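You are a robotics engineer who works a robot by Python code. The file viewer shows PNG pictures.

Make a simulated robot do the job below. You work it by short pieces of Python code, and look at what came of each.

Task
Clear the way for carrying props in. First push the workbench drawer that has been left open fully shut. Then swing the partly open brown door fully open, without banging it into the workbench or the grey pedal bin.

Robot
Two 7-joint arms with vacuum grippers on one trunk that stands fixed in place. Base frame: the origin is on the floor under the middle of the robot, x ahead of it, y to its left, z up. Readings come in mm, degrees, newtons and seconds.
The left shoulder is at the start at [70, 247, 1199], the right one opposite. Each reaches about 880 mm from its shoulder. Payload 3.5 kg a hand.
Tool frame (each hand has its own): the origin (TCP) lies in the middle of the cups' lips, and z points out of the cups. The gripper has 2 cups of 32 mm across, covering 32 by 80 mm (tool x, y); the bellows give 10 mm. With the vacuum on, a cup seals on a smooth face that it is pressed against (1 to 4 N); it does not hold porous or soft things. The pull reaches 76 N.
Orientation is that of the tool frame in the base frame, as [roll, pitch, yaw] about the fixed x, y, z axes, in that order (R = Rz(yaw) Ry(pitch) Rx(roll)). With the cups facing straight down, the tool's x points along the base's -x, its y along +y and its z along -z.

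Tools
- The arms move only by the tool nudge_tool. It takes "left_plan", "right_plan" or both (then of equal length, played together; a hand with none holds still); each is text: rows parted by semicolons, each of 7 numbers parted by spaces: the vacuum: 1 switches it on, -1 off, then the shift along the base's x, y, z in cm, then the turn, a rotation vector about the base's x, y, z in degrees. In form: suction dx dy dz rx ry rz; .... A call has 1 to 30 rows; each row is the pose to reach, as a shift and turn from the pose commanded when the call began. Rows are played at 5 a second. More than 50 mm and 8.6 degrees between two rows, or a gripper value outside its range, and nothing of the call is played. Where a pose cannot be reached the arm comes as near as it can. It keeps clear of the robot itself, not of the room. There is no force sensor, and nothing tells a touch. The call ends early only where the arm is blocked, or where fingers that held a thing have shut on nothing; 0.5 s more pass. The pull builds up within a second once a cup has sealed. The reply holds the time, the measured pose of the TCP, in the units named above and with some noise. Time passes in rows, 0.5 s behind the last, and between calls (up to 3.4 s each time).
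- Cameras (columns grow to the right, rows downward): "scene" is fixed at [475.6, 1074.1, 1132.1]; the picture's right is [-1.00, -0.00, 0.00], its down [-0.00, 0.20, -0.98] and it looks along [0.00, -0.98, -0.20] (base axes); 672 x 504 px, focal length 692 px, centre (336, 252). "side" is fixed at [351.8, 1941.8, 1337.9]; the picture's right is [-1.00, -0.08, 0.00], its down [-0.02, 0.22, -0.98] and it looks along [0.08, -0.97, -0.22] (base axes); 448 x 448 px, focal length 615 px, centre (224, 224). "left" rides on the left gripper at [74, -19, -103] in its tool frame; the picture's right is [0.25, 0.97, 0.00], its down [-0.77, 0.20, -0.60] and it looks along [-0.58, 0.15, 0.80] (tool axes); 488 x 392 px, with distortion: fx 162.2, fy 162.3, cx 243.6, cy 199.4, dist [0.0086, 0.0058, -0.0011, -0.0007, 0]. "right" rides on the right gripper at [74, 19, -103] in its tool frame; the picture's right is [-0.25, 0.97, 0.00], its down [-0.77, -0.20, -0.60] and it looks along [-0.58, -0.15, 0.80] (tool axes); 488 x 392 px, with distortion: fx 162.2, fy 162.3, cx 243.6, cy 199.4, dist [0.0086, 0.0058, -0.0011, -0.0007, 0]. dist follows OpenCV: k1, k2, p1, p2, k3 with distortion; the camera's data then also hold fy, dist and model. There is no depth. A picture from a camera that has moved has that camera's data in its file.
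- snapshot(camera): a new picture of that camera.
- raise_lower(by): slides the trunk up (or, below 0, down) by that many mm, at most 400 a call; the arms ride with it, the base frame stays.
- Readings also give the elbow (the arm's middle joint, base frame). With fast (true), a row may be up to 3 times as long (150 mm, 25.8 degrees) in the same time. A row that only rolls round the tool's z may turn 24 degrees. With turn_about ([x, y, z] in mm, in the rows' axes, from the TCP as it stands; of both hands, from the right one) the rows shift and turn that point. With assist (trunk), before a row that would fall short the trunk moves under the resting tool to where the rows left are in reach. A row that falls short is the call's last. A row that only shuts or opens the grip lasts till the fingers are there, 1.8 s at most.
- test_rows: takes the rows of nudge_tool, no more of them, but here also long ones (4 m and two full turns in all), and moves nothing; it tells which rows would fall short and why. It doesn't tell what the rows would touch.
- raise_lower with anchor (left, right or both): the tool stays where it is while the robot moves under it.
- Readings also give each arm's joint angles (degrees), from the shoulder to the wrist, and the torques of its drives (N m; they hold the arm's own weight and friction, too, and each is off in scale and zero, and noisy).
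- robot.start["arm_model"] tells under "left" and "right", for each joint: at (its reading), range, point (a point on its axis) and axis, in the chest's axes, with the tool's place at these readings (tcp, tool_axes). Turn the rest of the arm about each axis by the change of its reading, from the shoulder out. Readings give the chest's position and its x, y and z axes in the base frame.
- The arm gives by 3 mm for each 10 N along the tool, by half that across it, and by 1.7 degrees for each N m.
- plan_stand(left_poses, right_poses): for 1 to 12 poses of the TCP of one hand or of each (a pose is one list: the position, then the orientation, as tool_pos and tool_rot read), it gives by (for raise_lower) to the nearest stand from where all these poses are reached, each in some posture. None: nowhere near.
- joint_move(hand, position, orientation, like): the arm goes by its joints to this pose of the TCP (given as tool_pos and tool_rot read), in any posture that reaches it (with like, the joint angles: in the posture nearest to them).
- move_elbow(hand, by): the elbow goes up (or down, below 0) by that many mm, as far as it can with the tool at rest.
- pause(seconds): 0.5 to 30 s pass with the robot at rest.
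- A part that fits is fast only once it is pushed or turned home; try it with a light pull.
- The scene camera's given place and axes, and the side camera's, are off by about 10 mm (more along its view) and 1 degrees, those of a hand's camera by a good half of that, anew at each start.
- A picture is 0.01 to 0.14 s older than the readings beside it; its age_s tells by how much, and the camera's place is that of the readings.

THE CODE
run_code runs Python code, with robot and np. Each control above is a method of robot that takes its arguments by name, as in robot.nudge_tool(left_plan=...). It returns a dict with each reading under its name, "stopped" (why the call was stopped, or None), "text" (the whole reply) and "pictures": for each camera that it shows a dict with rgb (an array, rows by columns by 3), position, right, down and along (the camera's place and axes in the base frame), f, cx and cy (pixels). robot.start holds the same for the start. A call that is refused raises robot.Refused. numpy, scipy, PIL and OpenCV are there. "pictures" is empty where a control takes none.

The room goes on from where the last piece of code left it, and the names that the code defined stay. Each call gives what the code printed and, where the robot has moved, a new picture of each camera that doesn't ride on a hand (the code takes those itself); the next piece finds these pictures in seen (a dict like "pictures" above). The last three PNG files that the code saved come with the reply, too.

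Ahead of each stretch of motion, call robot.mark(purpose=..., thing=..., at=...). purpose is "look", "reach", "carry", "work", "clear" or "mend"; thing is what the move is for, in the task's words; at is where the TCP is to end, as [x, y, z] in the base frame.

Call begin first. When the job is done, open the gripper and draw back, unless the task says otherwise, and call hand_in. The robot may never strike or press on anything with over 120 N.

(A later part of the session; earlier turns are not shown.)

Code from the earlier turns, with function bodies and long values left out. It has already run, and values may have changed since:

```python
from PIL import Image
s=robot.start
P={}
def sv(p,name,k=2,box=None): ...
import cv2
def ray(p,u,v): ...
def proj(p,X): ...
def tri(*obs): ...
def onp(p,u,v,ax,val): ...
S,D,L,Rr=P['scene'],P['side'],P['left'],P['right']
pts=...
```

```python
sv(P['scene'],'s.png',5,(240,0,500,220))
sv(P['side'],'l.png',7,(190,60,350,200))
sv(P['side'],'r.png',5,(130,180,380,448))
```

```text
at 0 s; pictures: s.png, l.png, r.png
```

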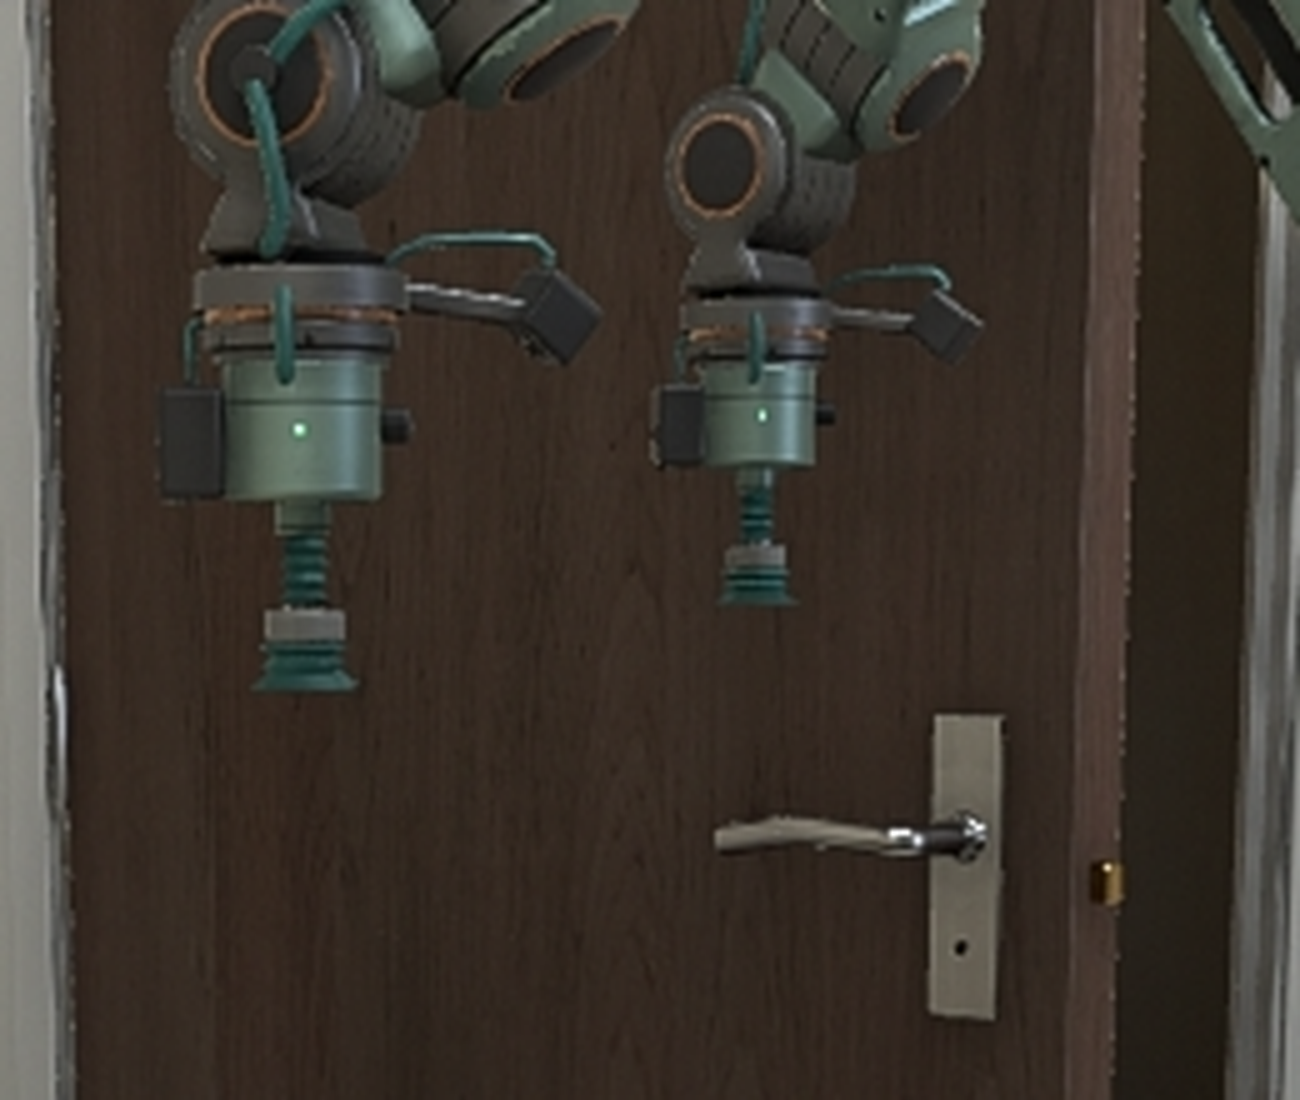

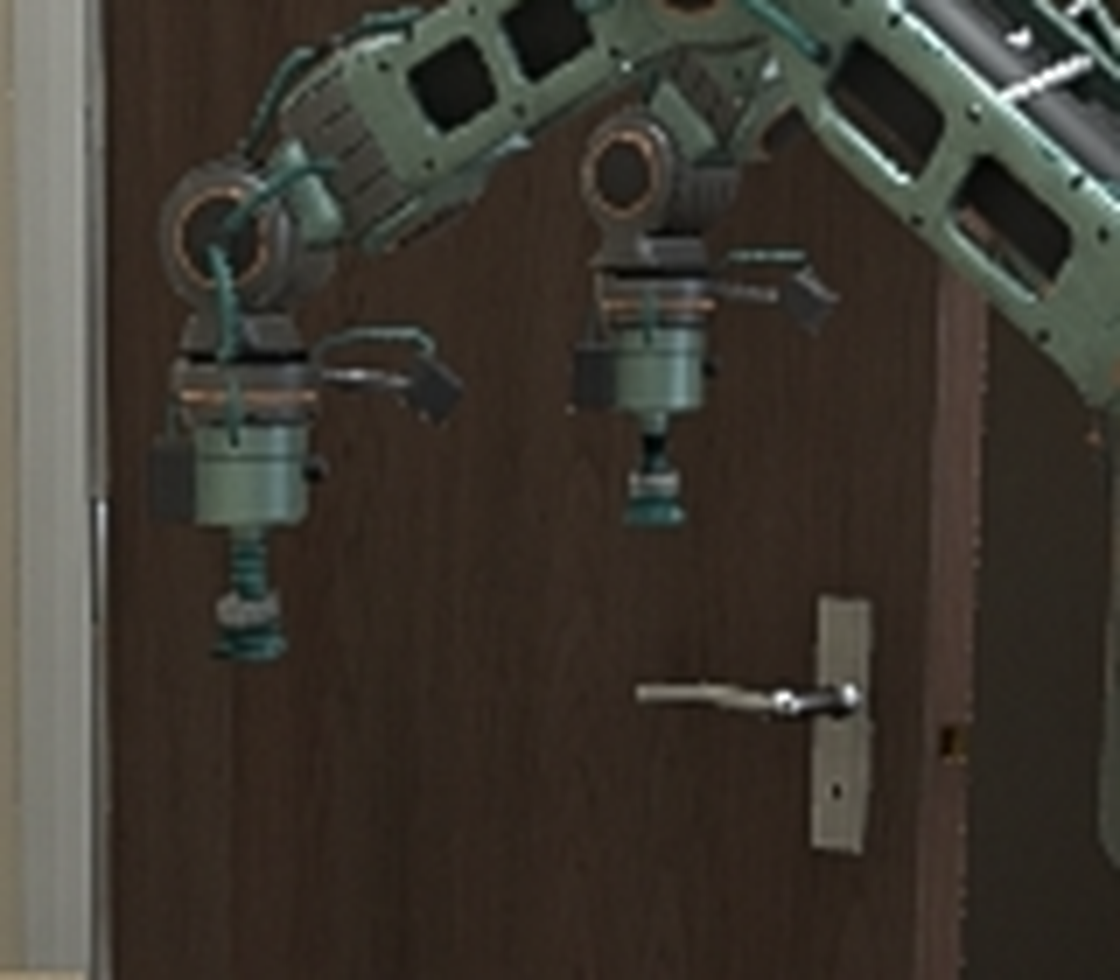

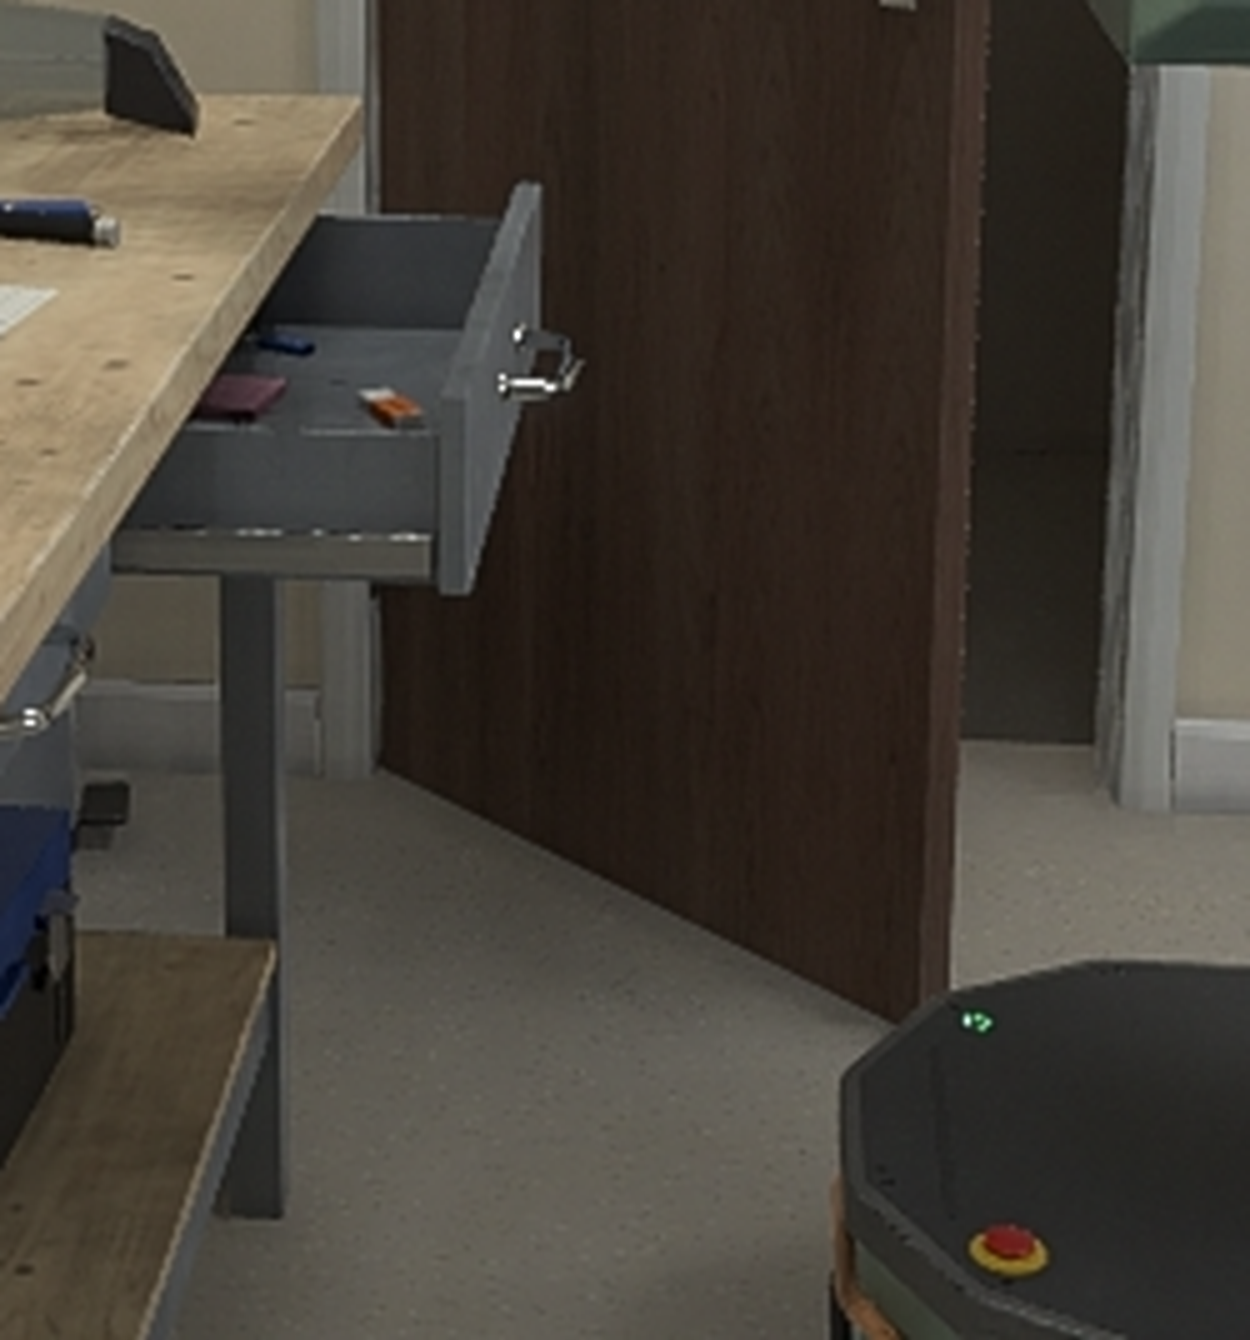

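```python
from scipy.optimize import least_squares
from scipy.spatial.transform import Rotation as Ro
np.set_printoptions(suppress=True,precision=2,linewidth=150)
for k in P: P[k]['name']=k
cams=['scene','side','left','right']
def corr(p,c):
    B=np.array([p['right'],p['down'],p['along']],float).T
    U,_,Vt=np.linalg.svd(B);B=U@Vt
    B2=B@Ro.from_rotvec(np.radians(c[3:])).as_matrix()
    q=dict(p);q['position']=np.array(p['position'])+B@c[:3];q['right'],q['down'],q['along']=B2.T
    return q
def z(x0,y0,k): return lambda u,v:(x0+u/k,y0+v/k)
s1=z(130,220,5);s2=z(240,0,5);d1=z(190,60,7);d2=z(130,180,5);l1=z(0,0,4);l2=z(240,60,4);r1=z(0,0,4);r2=z(270,80,5);h2=z(0,0,2);h3=z(0,0,3)
OBS={
'bench':[(S,*s1(623,75)),(D,*d2(361,97)),(L,*l1(390,602)),(Rr,*r2(299,672))],
'drFarTop':[(S,*s1(961,219)),(D,*d2(541,184)),(L,*l1(626,316)),(Rr,*r2(496,378))],
'drFarBot':[(L,*l1(715,310)),(Rr,*r2(384,303))],
'drNearTop':[(S,*s1(932,692)),(D,*d2(466,399)),(L,*l2(692,381))],
'drNearBot':[(S,*s1(934,1141)),(D,*d2(467,594))],
'doorFreeBot':[(D,*d2(920,1033)),(Rr,*r1(904,241))],
'doorHingeBot':[(S,*s1(655,1150)),(D,*d2(380,765)),(L,*l1(226,285)),(Rr,*r1(740,668))],
'plTL':[(S,*s2(934,715)),(D,*d1(819,597)),(Rr,*r1(313,368))],
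'plTR':[(S,*s2(1001,715)),(D,*d1(870,598)),(Rr,*r1(297,140))],
'plBR':[(S,*s2(993,1020)),(D,*d1(861,853)),(Rr,*r1(637,217))],
'key':[(S,*s2(961,947)),(D,*d1(837,792)),(Rr,*r1(585,281))],
'tip':[(S,*s2(717,841)),(D,*d1(638,692)),(Rr,*r1(597,685))],
'eraser':[(S,*s1(693,645)),(L,*l2(80,328)),(Rr,*r2(790,358))],
'knot1':[(S,*s1(403,118)),(D,*d2(244,121)),(L,*l1(636,768)),(Rr,*r2(486,726))],
'knot2':[(S,*s1(257,429)),(D,*d2(182,276)),(L,*l2(410,629))],
'knot3':[(S,*s1(61,670)),(D,*d2(116,364)),(L,*l2(657,682))],
'spot':[(S,*s1(597,611)),(L,*l1(929,594)),(Rr,*r2(616,432))],
'spot2':[(S,*s1(924,307)),(L,*l1(964,442)),(Rr,*r2(869,313))],
'hA':[(S,*s1(960,510)),(D,*d2(518,336)),(L,*l2(109,187)),(Rr,*r2(900,221))],
'hB':[(S,*s1(950,636)),(D,*d2(501,384)),(L,*l2(318,254))],
'led':[(D,*d2(977,1021)),(Rr,*r1(1296,54))],
'estop':[(D,*d2(1009,1240)),(L,*h2(660,0))],
'leg':[(D,*d2(287,1205)),(Rr,*r2(86,286))],
'cardC':[(S,*h2(246,627)),(L,*l2(403,703)),(D,*h3(424,712))],
'vacRed':[(S,*h2(78,336)),(D,*h3(277,493)),(Rr,*r2(651,1183)),(L,*h2(331,631))],
'frameBot':[(S,*s1(566,1168)),(D,*d2(324,778)),(L,*l1(260,340))],
'frame2Bot':[(S,*h2(1005,904)),(D,*d2(1170,811))],
}
KN=[(S,*s2(305,690),np.array(s['left_tool_pos'])),(S,*s2(758,604),np.array(s['right_tool_pos'])),
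    (D,*d1(250,653),np.array(s['left_tool_pos'])),(D,*d1(654,520),np.array(s['right_tool_pos']))]
def BA(extra=None):
    names=list(OBS)
    X0=np.array([tri(*OBS[n])[0] for n in names])
    def res(x):
        C={c:x[6*i:6*i+6] for i,c in enumerate(cams)}
        X=dict(zip(names,x[24:].reshape(-1,3)))
        r=[];cache={}
        def cp(p):
            if id(p) not in cache: cache[id(p)]=corr(p,C[p['name']])
            return cache[id(p)]
        for n in names:
            w={'estop':3,'leg':2,'doorFreeBot':1.2,'doorHingeBot':1.2,'vacRed':1.2}.get(n,0.6)
            for p,u,v in OBS[n]: r+=list((proj(cp(p),X[n])-[u,v])/w)
        for p,u,v,Y in KN: r+=list((proj(cp(p),Y)-[u,v])/0.7)
        for c in cams:
            r+=list(C[c]/(np.array([8,8,15,.8,.8,.8]) if c in cams[:2] else np.array([4,4,7,.5,.5,.5])))
        r+=[X['leg'][2]/4,X['frameBot'][2]/4,X['frame2Bot'][2]/4,(X['doorFreeBot'][2]-9)/4,(X['doorHingeBot'][2]-X['doorFreeBot'][2])/2,
            X['bench'][2]-X['knot1'][2],X['bench'][2]-X['knot2'][2],X['bench'][2]-X['knot3'][2],X['bench'][2]-X['cardC'][2],
            X['drFarTop'][2]-X['drNearTop'][2],X['drFarBot'][2]-X['drNearBot'][2]]
        r+=list(X['plTR'][:2]-X['plBR'][:2])+list((X['drFarTop']-X['drFarBot'])[:2]/1.5)+list((X['drNearTop']-X['drNearBot'])[:2]/1.5)
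        if extra: r+=extra(X)
        return np.array(r)
    o=least_squares(res,np.r_[np.zeros(24),X0.ravel()],loss='soft_l1',x_scale='jac')
    C={c:o.x[6*i:6*i+6] for i,c in enumerate(cams)}
    X=dict(zip(names,o.x[24:].reshape(-1,3)))
    sd=np.sqrt(np.diag(np.linalg.inv(o.jac.T@o.jac)))
    print('cost',o.cost,len(o.fun)-len(o.x))
    for c in cams: print(c,C[c])
    for i,n in enumerate(names): print(n,X[n].round(0),sd[24+3*i:27+3*i].round(0),[round(float(np.linalg.norm(proj(corr(p,C[p['name']]),X[n])-[u,v])),1) for p,u,v in OBS[n]])
    print([ (proj(corr(p,C[p['name']]),Y)-[u,v]).round(1) for p,u,v,Y in KN])
    return C,X
C,X=BA()
```

```text
cost 17.521493146609934 104
scene [ -6.96  -0.25 -17.97   0.94   0.26   0.15]
side [ 4.92 -0.    4.58 -0.5  -0.77 -0.43]
left [-1.3  -0.28 -1.73  0.   -0.42 -0.44]
right [  0.81   6.1  -13.48  -0.33  -0.15  -0.58]
bench [ 649. -348.  901.] [2. 4. 2.] [0.6, 0.2, 0.4, 0.6]
drFarTop [ 506. -248.  857.] [2. 3. 2.] [0.6, 0.5, 0.4, 0.3]
drFarBot [ 506. -247.  741.] [2. 3. 2.] [0.4, 0.3]
drNearTop [504. 302. 857.] [2. 5. 2.] [0.5, 0.7, 0.5]
drNearBot [504. 302. 741.] [2. 5. 2.] [0.1, 0.2]
doorFreeBot [ 184. -606.   10.] [6. 8. 4.] [0.4, 0.3]
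doorHingeBot [  738. -1150.    10.] [6. 9. 4.] [0.2, 0.4, 0.2, 0.7]
plTL [ 249. -657. 1081.] [2. 4. 2.] [0.1, 0.1, 0.0]
plTR [ 221. -628. 1081.] [2. 4. 2.] [0.2, 0.4, 0.1]
plBR [ 220. -628.  931.] [2. 4. 2.] [0.2, 0.1, 0.4]
key [ 235. -642.  966.] [2. 4. 2.] [0.0, 0.1, 0.0]
tip [ 354. -692. 1016.] [2. 4. 2.] [0.1, 0.4, 0.1]
eraser [592. -20. 760.] [2. 4. 2.] [0.2, 0.7, 1.0]
knot1 [ 722. -237.  901.] [2. 4. 2.] [0.2, 0.3, 0.2, 0.3]
knot2 [680. 223. 901.] [2. 4. 2.] [0.0, 0.2, 0.1]
knot3 [679. 413. 901.] [2. 5. 2.] [0.1, 0.3, 0.1]
spot [633. -92. 748.] [2. 4. 2.] [0.1, 0.1, 0.1]
spot2 [515. -92. 859.] [2. 3. 2.] [0.4, 0.2, 0.2]
hA [502. -37. 801.] [2. 4. 2.] [0.3, 0.4, 0.5, 0.2]
hB [503.  93. 801.] [2. 4. 2.] [0.3, 1.0, 0.2]
led [ 171. -157.  257.] [4. 5. 4.] [0.1, 0.1]
estop [173. 150. 264.] [ 7. 11. 11.] [0.7, 0.5]
leg [ 707. -292.   -1.] [ 9. 13.  4.] [1.0, 0.9]
cardC [744. 262. 901.] [2. 5. 2.] [0.1, 0.1, 0.4]
vacRed [1016. -171. 1052.] [3. 5. 3.] [0.1, 0.4, 0.3, 0.2]
frameBot [  798. -1139.     1.] [6. 9. 4.] [0.3, 0.3, 0.1]
frame2Bot [ -104. -1147.     0.] [ 7. 12.  4.] [0.1, 0.1]
[array([ 0.4, -0. ]), array([-0.3, -0.2]), array([-0.2,  0.1]), array([-0.2, -0.3])]
at 0 s; pictures: none, as the robot has not moved
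```

```python
Sc,Dc,Lc,Rc=[corr(P[c],C[c]) for c in cams]
print('neigh bottom edge',onp(Lc,*l2(660,595),2,741),onp(Lc,*l2(865,630),2,741),onp(Dc,*d2(108,580),2,741))
print('neigh handle',onp(Lc,*l2(722,611),2,801),onp(Lc,*l2(812,630),2,801),onp(Dc,*d2(88,650),2,801),onp(Dc,*d2(32,718),2,801))
print('own handle',onp(Lc,*l2(165,122),2,801),onp(Lc,*l2(250,135),2,801),onp(Lc,*l2(325,178),2,801))
print('slide end',onp(Sc,*s1(88,1110),1,295),onp(Dc,*d2(110,570),1,295))
print('bench under',onp(Sc,*s1(0,1200),0,648),onp(Sc,*s1(623,165),0,649))
print('bench edge',onp(Sc,*s1(0,975),2,901),onp(Lc,*l2(990,718),2,901),'bench end back',onp(Rc,*r2(266,1110),2,901),onp(Lc,*h2(279,586),2,901))
print('pedal',tri((Lc,*l1(380,502)),(Sc,*h2(361,922)),(Dc,*d2(129,783))),tri((Lc,*l1(435,505)),(Sc,*h2(358,952)),(Dc,*d2(125,822))))
for uv in [(450,530),(490,552),(523,590)]: print('bin base',onp(Lc,*l1(*uv),2,10))
for uv in [(330,960),(300,990),(255,1004)]: print('bin base S',onp(Sc,*h2(*uv),2,0))
# door edges
for nm,a,b in [('front edge',s2(1077,715),d1(927,597)),('back edge',s2(1123,715),d1(977,597))]:
    print(nm,onp(Sc,*a,1,-600),onp(Dc,*b,1,-600),onp(Sc,*a,1,-630),onp(Dc,*b,1,-630))
for uv in [(570,2),(700,96),(820,181),(904,241)]: print('edge in R',onp(Rc,*r1(*uv),0,184))
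print('chest',tri((Sc,*h2(1165,409)),(Dc,*h3(1070,578))))
AM=s['arm_model']
def fk(h,q,chest=np.array(s['chest position'])):
    m=AM[h];Rm=np.eye(3);t=np.zeros(3);pts=[];axs=[]
    for i in range(7):
        p=np.array(m['point'][i]);a=np.array(m['axis'][i]);a=a/np.linalg.norm(a)
        pts.append(Rm@p+t+chest);axs.append(Rm@a)
        Ri=Ro.from_rotvec(a*np.radians(q[i]-m['at'][i])).as_matrix()
        t=t+Rm@(p-Ri@p);Rm=Rm@Ri
    return Rm@np.array(m['tcp'])+t+chest,Rm@np.array(m['tool_axes']).T,np.array(pts),np.array(axs)
def rows(rs): return '; '.join(' '.join('%.3f'%v for v in r) for r in rs)
for y in (-110,160):
    d=(np.array([470,y,797])-s['left_tool_pos'])/10
    r=robot.test_rows(left_plan=rows([[-1,-7,d[1]*.5,-12,0,-45,0],[-1,*d,0,-90,0],[-1,d[0]+22,d[1],d[2],0,-90,0]]))
    print(r['text'])
```

```text
neigh bottom edge [693.7 581.  741. ] [680.8 794.  741. ] [709.9 301.6 741. ]
neigh handle [665.4 555.9 801. ] [663.7 642.1 801. ] [662.1 564.9 801. ] [668.9 651.5 801. ]
own handle [466.2 -18.6 801. ] [460.2  27.1 801. ] [467.8  76.  801. ]
slide end [712.7 295.  746.7] [710.1 295.  744.7]
bench under [648.  571.1 866. ] [ 649.  -341.   862.4]
bench edge [648.5 562.4 901. ] [649.5 647.7 901. ] bench end back [1285.9 -343.9  901. ] [1295.7 -342.9  901. ]
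pedal (array([  982.8, -1002.7,    44.5]), [np.float64(0.5), np.float64(1.6), np.float64(1.1)]) (array([ 969.4, -922.8,   35.7]), [np.float64(2.8), np.float64(2.4), np.float64(0.5)])
bin base [1015.6 -924.8   10. ]
bin base [1037.8 -864.3   10. ]
bin base [1096.5 -818.1   10. ]
bin base S [1027.4 -964.     0. ]
bin base S [1052.1 -873.3    0. ]
bin base S [1110.  -833.7    0. ]
front edge [ 187.7 -600.  1082.4] [ 189.1 -600.  1086.8] [ 182.5 -630.  1081.4] [ 187.2 -630.  1083.8]
back edge [ 165.5 -600.  1082.3] [ 160.4 -600.  1087.2] [ 159.9 -630.  1081.4] [ 158.2 -630.  1084.2]
edge in R [ 184.  -606.1  972.5]
edge in R [ 184.  -605.9  868.9]
edge in R [ 184.  -605.6  623.8]
edge in R [ 184.  -606.9  -15.9]
chest (array([ 127.3,  109.6, 1018. ]), [np.float64(0.2), np.float64(0.2)])
left hand would fall short: row 2, 3 (row 2: joint 2, 5 at its end (1 is at the shoulder); short by 176.0 mm and 42.0 degrees; the last pose is in reach with the trunk moved by -100.0 mm; with assist the robot looks for a place from which the rows are in reach)
left hand would fall short: row 2, 3 (row 2: joint 2 at its end (1 is at the shoulder); short by 172.0 mm and 35.0 degrees; another posture of the arm reaches the last pose; with assist the robot looks for a place from which the rows are in reach)
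at 0 s; pictures: scene, side
```

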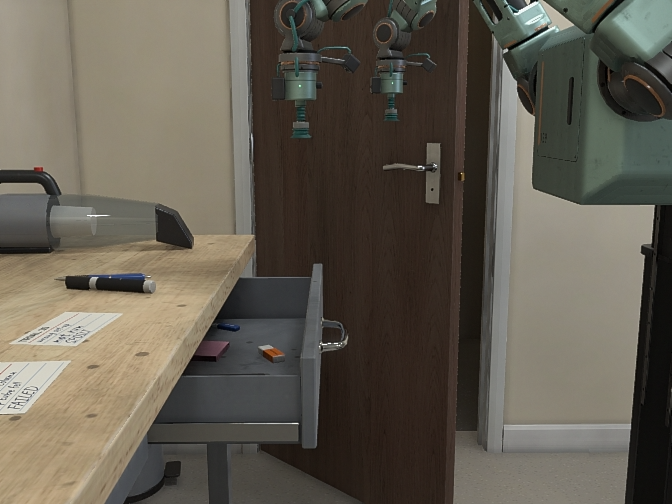

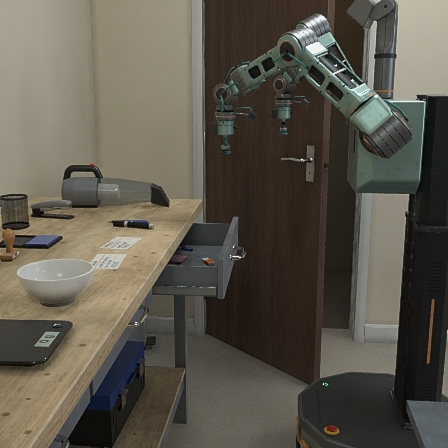

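```python
def lim(h): return np.array(AM[h]['range'],float).T
def ik(h,pos,Rt,q0,chest=np.array(s['chest position']),w=0.02,margin=2):
    lo,hi=lim(h);lo=lo+margin;hi=hi-margin
    q0=np.clip(q0,lo+.01,hi-.01)
    def f(q):
        p,Rm,_,_=fk(h,q,chest)
        return np.r_[p-pos,np.degrees(Ro.from_matrix(Rm@Rt.T).as_rotvec())*4,w*(q-q0)]
    o=least_squares(f,q0,bounds=(lo,hi),max_nfev=60)
    return o.x,np.linalg.norm(o.fun[:6])
def allik(h,pos,Rt,n=25,**k):
    lo,hi=lim(h);rng=np.random.default_rng(0);out=[]
    for i in range(n):
        q,e=ik(h,pos,Rt,rng.uniform(lo,hi),w=0.003,**k)
        if e<1: out.append(q)
    return sorted(out,key=lambda q:q[0])
R0=np.diag([-1.,1,-1])
Rx=Ro.from_rotvec([0,-np.pi/2,0]).as_matrix()@R0
import time
t=time.time()
for h,pos in [('left',(480,170,797)),('left',(710,170,797)),('right',(480,-150,797)),('right',(710,-150,797))]:
    print(h,pos)
    for q in allik(h,np.array(pos,float),Rx,n=16): print('  ',q.round(0),fk(h,q)[2][3].round(0))
print(time.time()-t)
```

```text
left (480, 170, 797)
   [   2.   28.  116.  102.  -64.    7. -163.] [ 97. 388. 870.]
   [  11.   30.  102.  100.  -74.   13. -159.] [139. 401. 882.]
   [  11.   30.  102.  100.  -75.   13. -159.] [141. 401. 883.]
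   [  16.   31.   94.   99.  -80.   16. -157.] [164. 404. 890.]
   [  18.   31.   91.   99.  -82.   17. -157.] [172. 405. 893.]
   [  18.   31.   91.   99.  -82.   17. -157.] [172. 405. 893.]
   [  18.   31.   91.   99.  -82.   17. -157.] [172. 405. 893.]
left (710, 170, 797)
   [  28.   15.  123.   63.  -43.    8. -143.] [252. 312. 897.]
   [  37.   18.  102.   60.  -52.   19. -129.] [286. 331. 925.]
   [  38.   19.  100.   60.  -52.   19. -128.] [288. 332. 927.]
   [  40.   19.   95.   59.  -54.   22. -124.] [296. 335. 934.]
   [  49.   19.   74.   57.  -58.   35. -111.] [328. 337. 966.]
   [ 57.  18.  56.  57. -59.  46. -99.] [353. 332. 994.]
   [ 65.  14.  38.  58. -56.  59. -83.] [ 378.  316. 1028.]
   [ 73. -20. -12.  59.  54.  62.  57.] [ 385.  129. 1072.]
   [80. -9.  7. 65. 30. 75. 21.] [ 412.  189. 1105.]
right (480, -150, 797)
   [   6.   26.  110.  100.  -69.    9. -163.] [ 117. -378.  869.]
   [  10.   27.  104.  100.  -73.   12. -162.] [ 135. -383.  874.]
   [  10.   27.  104.   99.  -73.   12. -162.] [ 136. -383.  874.]
   [  16.   28.   95.   98.  -80.   16. -159.] [ 163. -387.  883.]
   [  18.   28.   92.   98.  -82.   17. -159.] [ 173. -388.  886.]
   [  18.   28.   92.   98.  -82.   17. -159.] [ 173. -388.  886.]
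   [  18.   28.   92.   98.  -82.   17. -159.] [ 173. -388.  886.]
right (710, -150, 797)
   [  30.   13.  119.   61.  -45.   10. -142.] [ 260. -301.  900.]
   [  37.   16.  102.   59.  -52.   19. -130.] [ 287. -315.  922.]
   [  38.   16.   99.   58.  -53.   20. -128.] [ 292. -317.  926.]
   [  40.   17.   95.   58.  -54.   23. -125.] [ 299. -319.  932.]
   [  50.   17.   71.   56.  -59.   37. -110.] [ 333. -322.  967.]
   [  55.   16.   61.   56.  -59.   44. -103.] [ 348. -319.  984.]
   [ 64.  12.  39.  57. -55.  59. -84.] [ 379. -303. 1024.]
   [ 73. -21.  -9.  58.  54.  61.  54.] [ 383. -123. 1074.]
   [ 77. -14.   3.  62.  42.  71.  34.] [ 402. -158. 1094.]
2.9156811237335205
at 0 s; pictures: none, as the robot has not moved
```

```python
ql=np.array(s['left_joint angles']);qr=np.array(s['right_joint angles'])
for y in (160,200,240):
  for tilt in (0,5,10,15):
    Rt=Ro.from_rotvec([0,-np.radians(90-tilt),0]).as_matrix()@R0
    q,e=ik('left',np.array([485,y,797.]),Rt,np.array([80,-5,0,100,10,100,10.]))
    d=(np.array([485,y,797])-s['left_tool_pos'])/10
    r=robot.test_rows(left_plan=rows([[-1,-4,d[1]*.6,-8,0,-30,0],[-1,-5.6,d[1]*.95,-20,0,-60,0],[-1,*d,0,-90+tilt,0],[-1,d[0]+10,d[1],d[2],0,-90,0],[-1,d[0]+24,d[1],d[2],0,-90,0]]))
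    print(y,tilt,q.round(0),round(e,1),r['text'][:200])
print(r.keys())
```

```text
160 0 [ 81.  -2.  12. 106.   0. 113. -12.] 12.3 left hand would fall short: row 2, 3, 4, 5 (row 2: joint 2, 5 at its end (1 is at the shoulder); short by 6.0 mm and 2.0 degrees; another posture of the arm reaches the last pose; with assist the robo
160 5 [ 81.   2.  17. 108.   8. 112. -10.] 0.0 left hand would fall short: row 2, 3, 4, 5 (row 2: joint 2, 5 at its end (1 is at the shoulder); short by 6.0 mm and 2.0 degrees; another posture of the arm reaches the last pose; with assist the robo
160 10 [ 83.   4.  19. 111.   8. 108. -11.] 0.0 left hand would fall short: row 2, 3, 4, 5 (row 2: joint 2, 5 at its end (1 is at the shoulder); short by 6.0 mm and 2.0 degrees; another posture of the arm reaches the last pose; with assist the robo
160 15 [ 85.   6.  21. 114.   9. 103. -13.] 0.0 left hand would fall short: row 2, 3, 4, 5 (row 2: joint 2, 5 at its end (1 is at the shoulder); short by 6.0 mm and 2.0 degrees; another posture of the arm reaches the last pose; with assist the robo
200 0 [ 82.  -1.   7. 107.   0. 113.  -7.] 13.3 left hand would fall short: row 2, 3, 4, 5 (row 2: joint 2, 5 at its end (1 is at the shoulder); short by 7.0 mm and 2.0 degrees; another posture of the arm reaches the last pose; with assist the robo
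200 5 [ 82.   2.  11. 110.   8. 112.  -4.] 0.0 left hand would fall short: row 2, 3, 4, 5 (row 2: joint 2, 5 at its end (1 is at the shoulder); short by 7.0 mm and 2.0 degrees; another posture of the arm reaches the last pose; with assist the robo
200 10 [ 84.   4.  12. 112.   8. 108.  -5.] 0.0 left hand would fall short: row 2, 3, 4, 5 (row 2: joint 2, 5 at its end (1 is at the shoulder); short by 7.0 mm and 2.0 degrees; another posture of the arm reaches the last pose; with assist the robo
200 15 [ 87.   5.  13. 115.   9. 102.  -5.] 0.0 left hand would fall short: row 2, 3, 4, 5 (row 2: joint 2, 5 at its end (1 is at the shoulder); short by 7.0 mm and 2.0 degrees; another posture of the arm reaches the last pose; with assist the robo
240 0 [ 82.  -0.   1. 108.   0. 113.  -1.] 13.6 left hand would fall short: row 2, 3, 4, 5 (row 2: joint 2, 5 at its end (1 is at the shoulder); short by 9.0 mm and 2.0 degrees; another posture of the arm reaches the last pose; with assist the robo
240 5 [ 83.   3.   5. 110.   8. 112.   2.] 0.0 left hand would fall short: row 2, 3, 4, 5 (row 2: joint 2, 5 at its end (1 is at the shoulder); short by 9.0 mm and 2.0 degrees; another posture of the arm reaches the last pose; with assist the robo
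240 10 [ 85.   3.   5. 113.   8. 108.   2.] 0.0 left hand would fall short: row 2, 3, 4, 5 (row 2: joint 2, 5 at its end (1 is at the shoulder); short by 9.0 mm and 2.0 degrees; another posture of the arm reaches the last pose; with assist the robo
240 15 [ 88.   3.   5. 115.   9. 102.   3.] 0.0 left hand would fall short: row 2, 3, 4, 5 (row 2: joint 2, 5 at its end (1 is at the shoulder); short by 9.0 mm and 2.0 degrees; another posture of the arm reaches the last pose; with assist the robo
dict_keys(['stopped', 'text', 'left hand would fall short', 'pictures'])
at 0 s; pictures: scene, side
```

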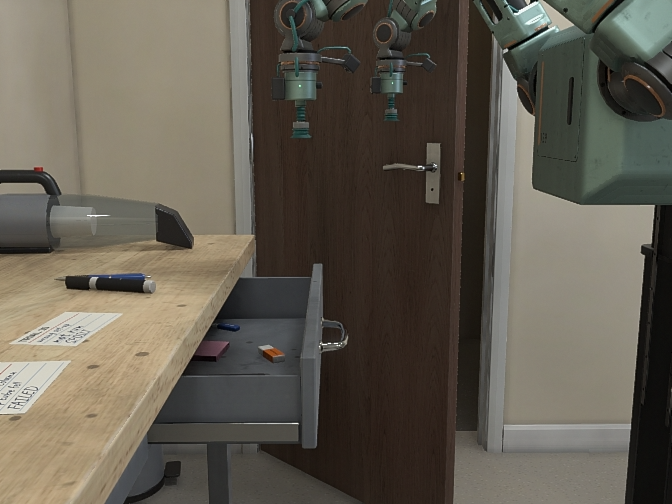

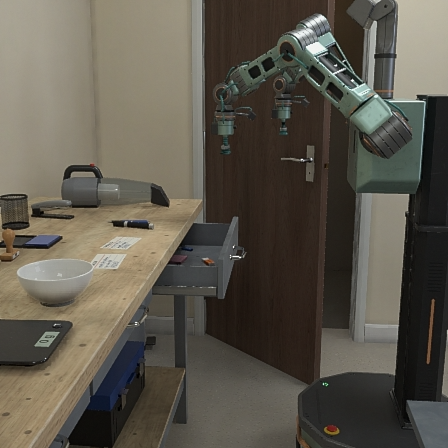

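```python
def track(h,q,poses,chest=np.array(s['chest position']),sub=4):
    # min-norm emulation
    lo,hi=lim(h);out=[];q=q.copy()
    p0,Rm0,_,_=fk(h,q,chest)
    for pos,Rt in poses:
        rv=Ro.from_matrix(Rt@Rm0.T).as_rotvec()
        for k in range(1,sub+1):
            pp=p0+(pos-p0)*k/sub;RR=Ro.from_rotvec(rv*k/sub).as_matrix()@Rm0
            for it in range(2):
                p,Rm,pt,ax=fk(h,q,chest)
                J=np.vstack([np.cross(ax,p-pt).T/1000,ax.T*.3])
                e=np.r_[(pp-p)/1000,.3*Ro.from_matrix(RR@Rm.T).as_rotvec()]
                q=np.clip(q+np.degrees(J.T@np.linalg.solve(J@J.T+1e-5*np.eye(6),e)),lo,hi)
        p0,Rm0=pos,Rt;out.append(q.copy())
    return np.array(out)
Rt=Ro.from_rotvec([0,-np.radians(82),0]).as_matrix()@R0
q1,e=ik('left',np.array([470,170,800.]),Rt,np.array([84,4,12,112,8,108,-5.]))
print(q1,e)
for a in np.linspace(0,1,11):
    p,Rm,pt,_=fk('left',ql+(q1-ql)*a);print(round(a,1),p.round(0),Rm[:,2],pt[5].round(0),pt[3].round(0))
pl=np.array(s['left_tool_pos'])
def mk(p0,Rb,way): return [(p0+np.array(w[1:4])*10,Ro.from_rotvec(np.radians(w[4:])).as_matrix()@Rb) for w in way]
y=170;d=(np.array([485,y,797])-pl)/10
for yaw in (-40,-25,-10,0,10,25,40):
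    def rv(pitch,yaw): return np.degrees((Ro.from_euler('z',yaw,degrees=True)*Ro.from_euler('y',-pitch,degrees=True)).as_rotvec())
    way=[[-1,-4,d[1]*.6,-8,*rv(30,yaw)],[-1,-5.6,d[1]*.95,-20,*rv(60,yaw*.7)],[-1,*d,*rv(82,0)],[-1,d[0]+10,d[1],d[2],0,-90,0],[-1,d[0]+24,d[1],d[2],0,-90,0]]
    r=robot.test_rows(left_plan=rows(way));print(yaw,r['text'][:150])
    print(track('left',ql,mk(pl,R0,way),sub=10).round(0))
```

```text
[ 81.82   2.93  16.65 112.63   7.63 112.14  -9.6 ] 0.0015345841279068683
0.0 [ 536.  -77. 1109.] [ 0. -0. -1.] [ 536.  -77. 1299.] [ 312.  120. 1431.]
0.1 [ 575.  -64. 1052.] [ 0.15 -0.06 -0.99] [ 547.  -53. 1239.] [ 338.  133. 1409.]
0.2 [605. -49. 998.] [ 0.29 -0.11 -0.95] [ 550.  -28. 1179.] [ 361.  146. 1384.]
0.3 [623. -33. 949.] [ 0.42 -0.16 -0.89] [ 543.   -3. 1119.] [ 381.  160. 1356.]
0.4 [631. -14. 905.] [ 0.54 -0.19 -0.82] [ 528.   23. 1061.] [ 398.  173. 1325.]
0.5 [628.   8. 868.] [ 0.66 -0.21 -0.72] [ 503.   49. 1006.] [ 411.  187. 1293.]
0.6 [614.  34. 838.] [ 0.76 -0.21 -0.62] [471.  74. 956.] [ 421.  201. 1259.]
0.7 [591.  64. 815.] [ 0.84 -0.19 -0.51] [431.  99. 912.] [ 427.  215. 1224.]
0.8 [558.  97. 801.] [ 0.91 -0.14 -0.39] [385. 124. 875.] [ 429.  229. 1189.]
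0.9 [518. 133. 796.] [ 0.96 -0.08 -0.26] [335. 148. 846.] [ 426.  243. 1154.]
1.0 [470. 170. 800.] [ 0.99 -0.   -0.14] [282. 170. 826.] [ 420.  257. 1119.]
-40 every row is in reach
[[ 143.    9.   30.  126.   11.    5.  -28.]
 [  98.   42.   24.  133.  -44.   50. -103.]
 [  31.   32.   75.  103.  -84.   33. -157.]
 [  35.   28.   83.   83.  -76.   29. -140.]
 [  43.   18.   90.   54.  -53.   24. -118.]]
-25 every row is in reach
[[ 144.    4.   33.  127.   19.    8.   -8.]
 [  95.   30.   19.  135.  -68.   65. -112.]
 [  29.   32.   78.  103.  -84.   32. -157.]
 [  34.   28.   84.   83.  -75.   28. -140.]
 [  43.   18.   91.   55.  -53.   24. -119.]]
-10 left hand would fall short: row 2, 3, 4, 5 (row 2: joint 2, 5 at its end (1 is at the shoulder); short by 5.0 mm and 1.0 degrees; another posture of t
[[145.  -2.  36. 126.  27.   7.  12.]
 [100. -23.   7. 134.  84.  67. 113.]
 [ 60. -23.  -4. 127.  84.  -3. 136.]
 [ 54. -23. -44.  96.  84.  31. 128.]
 [ 68. -23. -29.  54.  55.  50.  68.]]
0 left hand would fall short: row 2, 3, 4, 5 (row 2: joint 2, 5 at its end (1 is at the shoulder); short by 6.0 mm and 2.0 degrees; another posture of t
[[145.  -5.  38. 125.  32.   5.  25.]
 [105. -23.  14. 133.  84.  59. 101.]
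 [ 49. -23. -24. 124.  84.   5. 148.]
 [ 55. -23. -44.  95.  84.  32. 127.]
 [ 68. -23. -28.  54.  55.  50.  68.]]
10 left hand would fall short: row 2, 3, 4, 5 (row 2: joint 2, 5 at its end (1 is at the shoulder); short by 8.0 mm and 2.0 degrees; another posture of t
[[144.  -8.  39. 123.  37.   0.  36.]
 [107. -23.  19. 132.  84.  50.  96.]
 [ 52. -23. -18. 124.  84.   4. 145.]
 [ 55. -23. -44.  96.  84.  32. 127.]
 [ 68. -23. -29.  54.  55.  50.  68.]]
25 left hand would fall short: row 2, 3, 4, 5 (row 2: joint 2, 5 at its end (1 is at the shoulder); short by 7.0 mm and 2.0 degrees; another posture of t
[[143. -11.  41. 118.  43.  -7.  50.]
 [109. -23.  25. 128.  83.  37.  93.]
 [ 49. -23. -24. 125.  84.   4. 148.]
 [ 55. -23. -44.  95.  84.  32. 127.]
 [ 68. -23. -28.  54.  55.  50.  68.]]
40 left hand would fall short: row 2, 3, 4, 5 (row 2: joint 2, 5 at its end (1 is at the shoulder); short by 8.0 mm and 2.0 degrees; another posture of t
[[141. -14.  43. 113.  49. -16.  61.]
 [110. -23.  29. 123.  81.  26.  92.]
 [ 48. -23. -28. 122.  84.   9. 149.]
 [ 55. -23. -44.  95.  84.  32. 127.]
 [ 68. -23. -28.  54.  55.  50.  68.]]
at 0 s; pictures: scene, side
```

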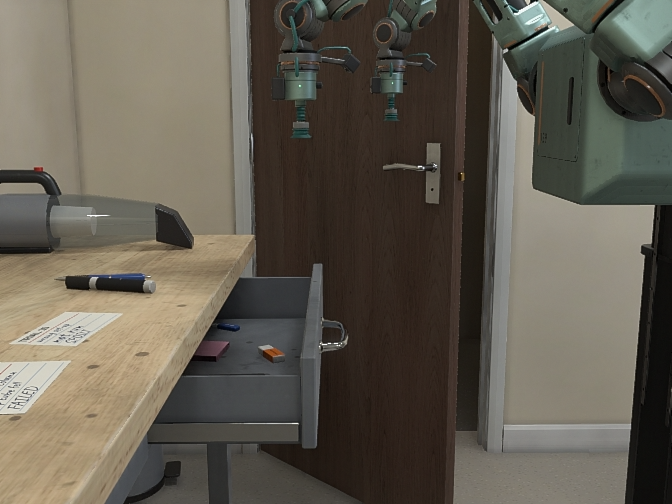

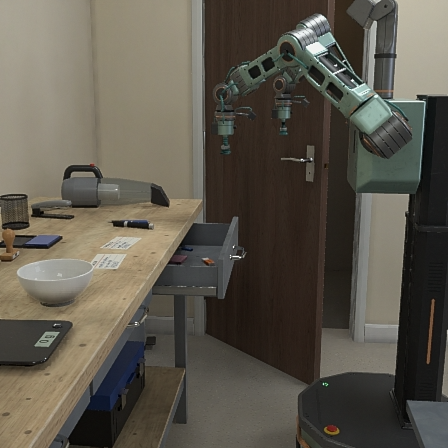

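```python
def bez(Pn,t):
    Pn=[np.array(p,float) for p in Pn]
    while len(Pn)>1: Pn=[a+(b-a)*t for a,b in zip(Pn,Pn[1:])]
    return Pn[0]
def ease(n,a=0.25):
    t=(np.arange(n)+.5)/n;v=np.minimum(1,np.minimum(t,1-t)/a);return np.cumsum(v)/v.sum()
def torows(poses,p0,Rb,suc=-1):
    rs=[[suc if np.isscalar(suc) else suc[i],*((p-p0)/10),*np.degrees(Ro.from_matrix(Rm@Rb.T).as_rotvec())] for i,(p,Rm) in enumerate(poses)]
    pp=[(p0,Rb)]+list(poses)
    st=max(np.linalg.norm(a[0]-b[0]) for a,b in zip(pp,pp[1:]));an=max(np.degrees(Ro.from_matrix(a[1]@b[1].T).magnitude()) for a,b in zip(pp,pp[1:]))
    rvv=np.array([[0,0,0]]+[r[4:] for r in rs])
    print('max step',round(st,1),round(an,1),round(np.linalg.norm(np.diff(rvv,axis=0),axis=1).max(),1))
    return rows(rs)
def spheres(h,q,chest=np.array(s['chest position'])):
    p,Rm,pt,ax=fk(h,q,chest);sy=-1 if h=='left' else 1
    o=[]
    for a in np.arange(8)*np.pi/4:
        for yy in(-24,24): o.append(('cup',p+Rm@[16*np.cos(a),yy+16*np.sin(a),0],0))
    for nm,c,r in [('bar',(0,28,-22),14),('bar',(0,-28,-22),14),('body',(0,0,-85),34),('box',(-36,0,-80),22),('flange',(0,0,-130),40),('cam',(84,21*sy,-122),24)]: o.append((nm,p+Rm@np.array(c,float),r))
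    o+=[('w6',pt[5],56),('w5',pt[4],56),('elbow',pt[3],70)]
    for a in (.25,.5,.75): o+=[('fore',pt[3]+(pt[4]-pt[3])*a,50),('upper',pt[1]+(pt[3]-pt[1])*a,60)]
    return o
def dbox(c,lo,hi): return np.linalg.norm(np.maximum(0,np.maximum(np.array(lo)-c,c-np.array(hi))))
def clear(h,q,fs):
    return min(((round(f(c)-r),nm,k) for nm,c,r in spheres(h,q) for k,f in fs.items()))
top=lambda c:dbox(c,(649,-348,862),(1290,1500,901))
env={'drawer':lambda c:dbox(c,(504,-248,741),(720,302,857)),'handle':lambda c:dbox(c,(455,-45,793),(504,101,809)),'top':top}
YD,ZD=185.,797.
n=20;poses=[]
for t in ease(n):
    p=bez([pl,(520,90,1085),(440,YD,850),(484,YD,ZD)],t)
    pitch=84*t;yaw=-26*np.sin(np.pi*t)
    poses.append((p,(Ro.from_euler('z',yaw,degrees=True)*Ro.from_euler('y',-pitch,degrees=True)).as_matrix()@R0))
Q=track('left',ql,poses)
for q,(p,_) in zip(Q,poses): print(p.round(0),q.round(0),fk('left',q)[2][3].round(0),clear('left',q,env))
appr=poses
r=robot.test_rows(left_plan=torows(appr+[(np.array([503,YD,ZD]),Rx),(np.array([725,YD,ZD]),Rx)],pl,R0));print(r['text'])
_=torows(appr,pl,R0)
```

```text
[ 535.  -73. 1107.] [138. -17.  42.  77.  31. -56.  14.] [ 312.  124. 1434.] (228, 'cup', 'top')
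[ 534.  -63. 1105.] [139. -15.  42.  81.  31. -53.  13.] [ 309.  132. 1441.] (227, 'cup', 'top')
[ 532.  -47. 1101.] [141. -13.  42.  86.  30. -47.  12.] [ 304.  146. 1452.] (225, 'cup', 'top')
[ 529.  -25. 1094.] [143. -10.  41.  94.  28. -39.   9.] [ 299.  164. 1463.] (220, 'cup', 'top')
[ 523.    1. 1080.] [145.  -7.  40. 103.  26. -29.   6.] [ 294.  187. 1473.] (211, 'cup', 'top')
[ 517.   28. 1062.] [146.  -3.  37. 112.  23. -16.   2.] [ 292.  209. 1478.] (199, 'cup', 'top')
[ 509.   54. 1041.] [145.   0.  34. 120.  21.  -3.  -2.] [ 298.  230. 1476.] (177, 'cup', 'drawer')
[ 502.   77. 1017.] [142.   3.  31. 126.  18.  11.  -7.] [ 311.  251. 1466.] (151, 'cup', 'drawer')
[494.  98. 991.] [138.   7.  27. 131.  15.  25. -14.] [ 330.  275. 1445.] (125, 'cup', 'drawer')
[487. 117. 964.] [131.  11.  24. 134.  10.  38. -23.] [ 354.  305. 1411.] (97, 'cup', 'drawer')
[481. 133. 936.] [123.  19.  21. 136.  -0.  51. -40.] [ 374.  351. 1360.] (71, 'cup', 'drawer')
[476. 148. 909.] [110.  30.  21. 135. -23.  59. -71.] [ 377.  417. 1277.] (47, 'cup', 'drawer')
[473. 160. 883.] [  91.   37.   24.  132.  -58.   59. -111.] [ 364.  453. 1174.] (29, 'cup', 'drawer')
[471. 170. 859.] [  75.   37.   30.  127.  -81.   54. -134.] [ 349.  450. 1098.] (21, 'cup', 'drawer')
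[471. 177. 837.] [  60.   39.   43.  121.  -84.   48. -145.] [ 312.  455. 1034.] (25, 'cup', 'drawer')
[474. 182. 820.] [  46.   40.   58.  115.  -84.   41. -151.] [269. 455. 984.] (25, 'cup', 'drawer')
[477. 184. 808.] [  36.   38.   69.  110.  -84.   35. -153.] [238. 446. 952.] (22, 'cup', 'drawer')
[481. 185. 802.] [  30.   36.   76.  106.  -84.   31. -155.] [217. 435. 931.] (20, 'cup', 'drawer')
[483. 185. 798.] [  27.   35.   81.  104.  -84.   28. -155.] [205. 428. 920.] (19, 'cup', 'drawer')
[484. 185. 797.] [  25.   35.   83.  103.  -84.   27. -156.] [199. 425. 915.] (18, 'cup', 'drawer')
max step 222.0 7.1 7.4
every row is in reach
max step 34.2 7.1 7.4
at 0 s; pictures: scene, side
```

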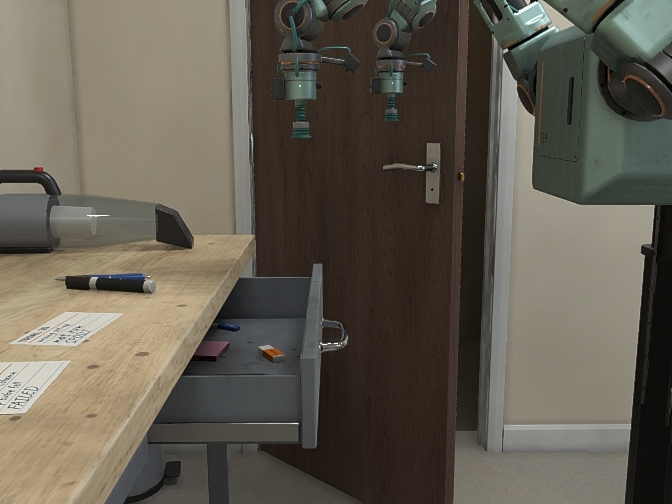

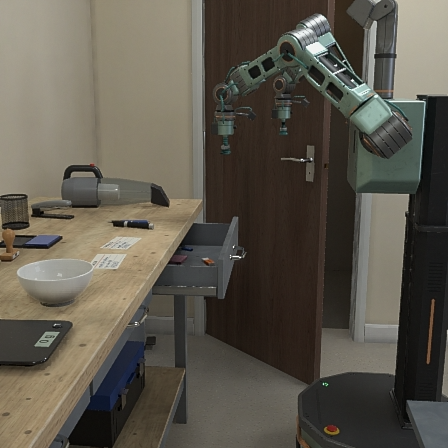

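```python
def mkappr(Y,n=24,x2=415,roll=0):
    poses=[]
    for t in ease(n,.2):
        p=bez([pl,(530,70,1085),(x2,YD,830),(482,YD,ZD)],t)
        poses.append((p,(Ro.from_euler('z',-Y*np.sin(np.pi*t),degrees=True)*Ro.from_euler('y',-90*t,degrees=True)*Ro.from_euler('z',roll*np.sin(np.pi*t),degrees=True)).as_matrix()@R0))
    return poses
for Y,roll in ((26,0),(35,0),(45,0),(35,25),(45,35)):
    po=mkappr(Y,roll=roll);Q=track('left',ql,po);torows(po,pl,R0)
    print(Y,np.abs(np.diff(Q,axis=0)).max(0).round(0),Q[-1].round(0),Q.min(0).round(0),[clear('left',q,env)[0] for q in Q[12:]])
```

```text
max step 28.0 6.0 6.2
26 [17. 12. 12.  8. 31. 12. 38.] [  21.   33.   87.   99.  -84.   19. -154.] [  21.  -17.   22.   77.  -84.  -56. -154.] [71, 53, 39, 31, 31, 33, 30, 31, 27, 24, 22, 22]
max step 28.0 6.8 7.2
35 [13.  8. 13.  8. 18. 11. 23.] [  21.   33.   86.   99.  -84.   19. -154.] [  21.  -17.   21.   77.  -84.  -56. -154.] [69, 50, 35, 27, 25, 30, 31, 30, 27, 24, 22, 22]
max step 28.0 8.0 8.5
45 [13.  7. 15.  8. 13. 10. 15.] [  22.   33.   86.   99.  -84.   19. -154.] [  22.  -17.   19.   77.  -84.  -56. -154.] [68, 49, 32, 23, 22, 25, 30, 30, 26, 24, 22, 22]
max step 28.0 7.2 7.6
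35 [13.  8. 13.  8. 19. 11. 24.] [  21.   33.   86.   99.  -84.   19. -154.] [  21.  -17.   25.   77.  -84.  -56. -154.] [64, 47, 34, 28, 28, 30, 32, 31, 27, 24, 22, 22]
max step 28.0 8.7 9.2
45 [13.  7. 14.  8. 14. 10. 16.] [  22.   33.   86.   99.  -84.   19. -154.] [  22.  -17.   24.   77.  -84.  -56. -154.] [61, 43, 30, 24, 25, 27, 30, 30, 27, 24, 22, 22]
at 0 s; pictures: none, as the robot has not moved
```

```python
appr=mkappr(40,x2=405)
plan=torows(appr,pl,R0)
t_=robot.test_rows(left_plan=torows(appr+[(np.array([725,YD,ZD]),Rx)],pl,R0));print(t_['text'])
assert 'every row' in t_['text']
robot.mark(purpose='reach',thing='workbench drawer',at=[482,YD,ZD])
r=robot.nudge_tool(left_plan=plan);print(r['text'])
LOG=[r]
def snap(c):
    p=robot.snapshot(camera=c)['pictures'][c];p['name']=c;return p
L2=snap('left');sv(L2,'l.png')
```

```text
max step 28.1 7.4 7.9
max step 243.0 7.4 7.9
every row is in reach
time: 5.2
left_tool_pos: [481.7, 183.0, 797.3]
left_tool_rot: [115.8, 89.8, 115.7]
left_joint angles: [20.2, 33.2, 88.6, 99.4, -82.8, 18.2, -155.0]
left_joint torques: [10.74, 4.92, 5.01, 4.26, -0.54, -0.8, -0.06]
left_elbow: [178.0, 416.4, 902.4]
right_tool_pos: [348.9, -531.9, 1135.7]
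right_tool_rot: [179.9, 0.1, 180.0]
right_joint angles: [151.1, 0.7, -65.2, 115.4, -37.4, -44.4, -34.1]
right_joint torques: [10.88, -7.38, -3.73, -4.78, -0.04, -0.14, -0.04]
right_elbow: [254.7, -278.4, 1505.7]
left joints allow a turn about the tool's z of: [10.0, -340.0]
trunk travel left (down, up): [-695.0, 145.0]
chest position: [-0.3, -0.8, 1197.9]
chest axes: [[1.0, 0.0001, -0.0001], [-0.0001, 1.0, 0.0001], [0.0001, -0.0001, 1.0]]
at 5 s; pictures: scene, side, l.png
```

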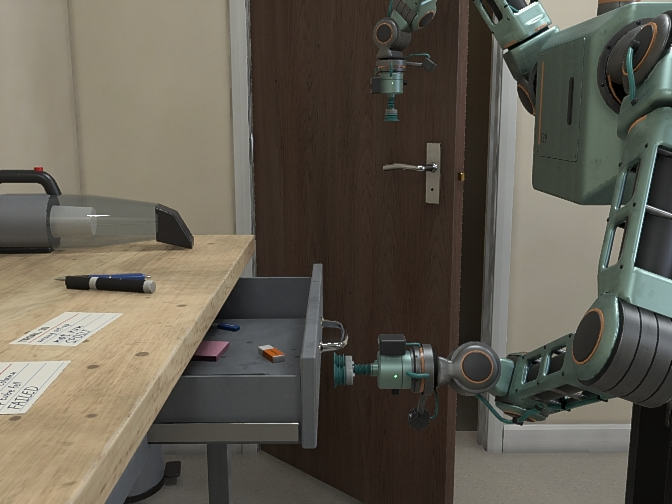

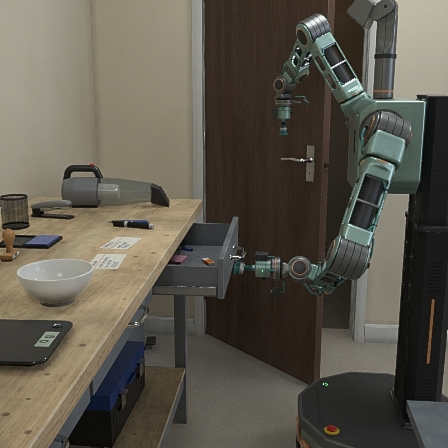

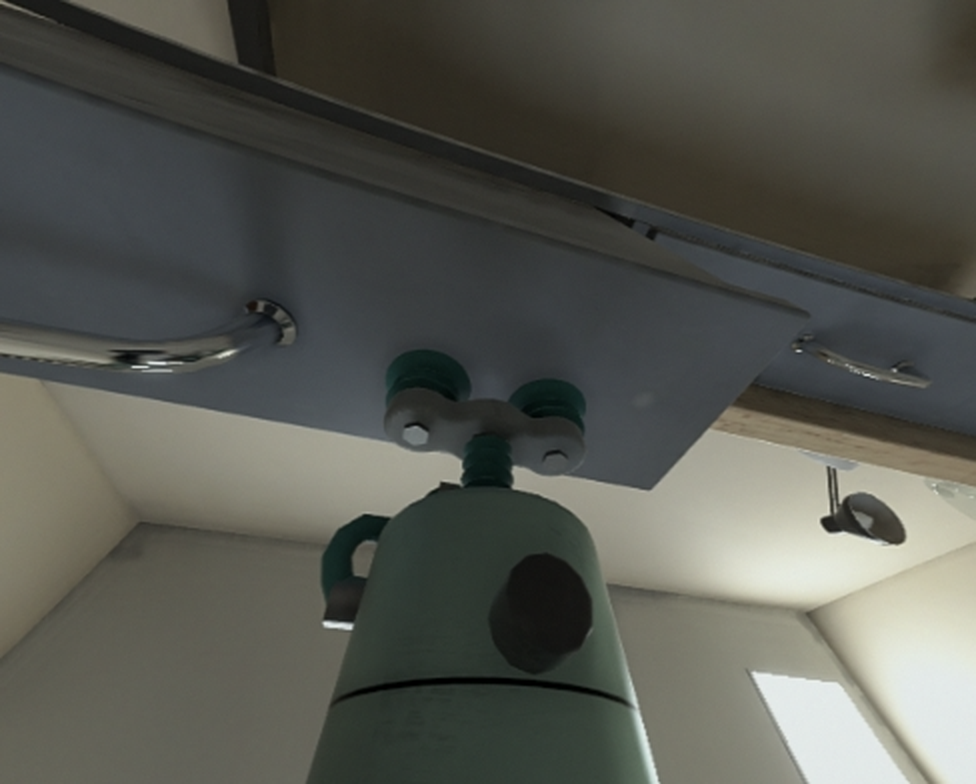

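```python
L2c=corr(L2,C['left'])
print('own hB',onp(L2c,*h2(270,323),2,801),onp(L2c,*h2(270,323),0,504))
print('own corners',onp(L2c,*h2(810,316),0,504),onp(L2c,*h2(650,490),0,504))
print('neigh handle',onp(L2c,*h2(803,344),2,801),onp(L2c,*h2(903,368),2,801))
print(tri((L2c,*h2(903,368)),(Lc,*l2(808,645))))
print('top under',onp(L2c,*h2(733,401),0,649),onp(L2c,*h2(712,428),0,649))
sv(L2,'l.png',6,(280,90,488,250))
sv(seen['side'],'s.png',8,(50,270,190,448))
sv(P['left'],'r.png',10,(370,190,488,250))
```

```text
own hB [502.5  89.2 801. ] [504.   88.3 801.9]
own corners [504.  301.6 742.7] [504.  300.7 858.8]
neigh handle [704.6 537.9 801. ] [711.9 678.2 801. ]
(array([683.8, 648.6, 799.4]), [np.float64(8.2), np.float64(8.2)])
top under [649.  459.4 859.4] [649.  463.2 897.3]
at 5 s; pictures: l.png, s.png, r.png
```

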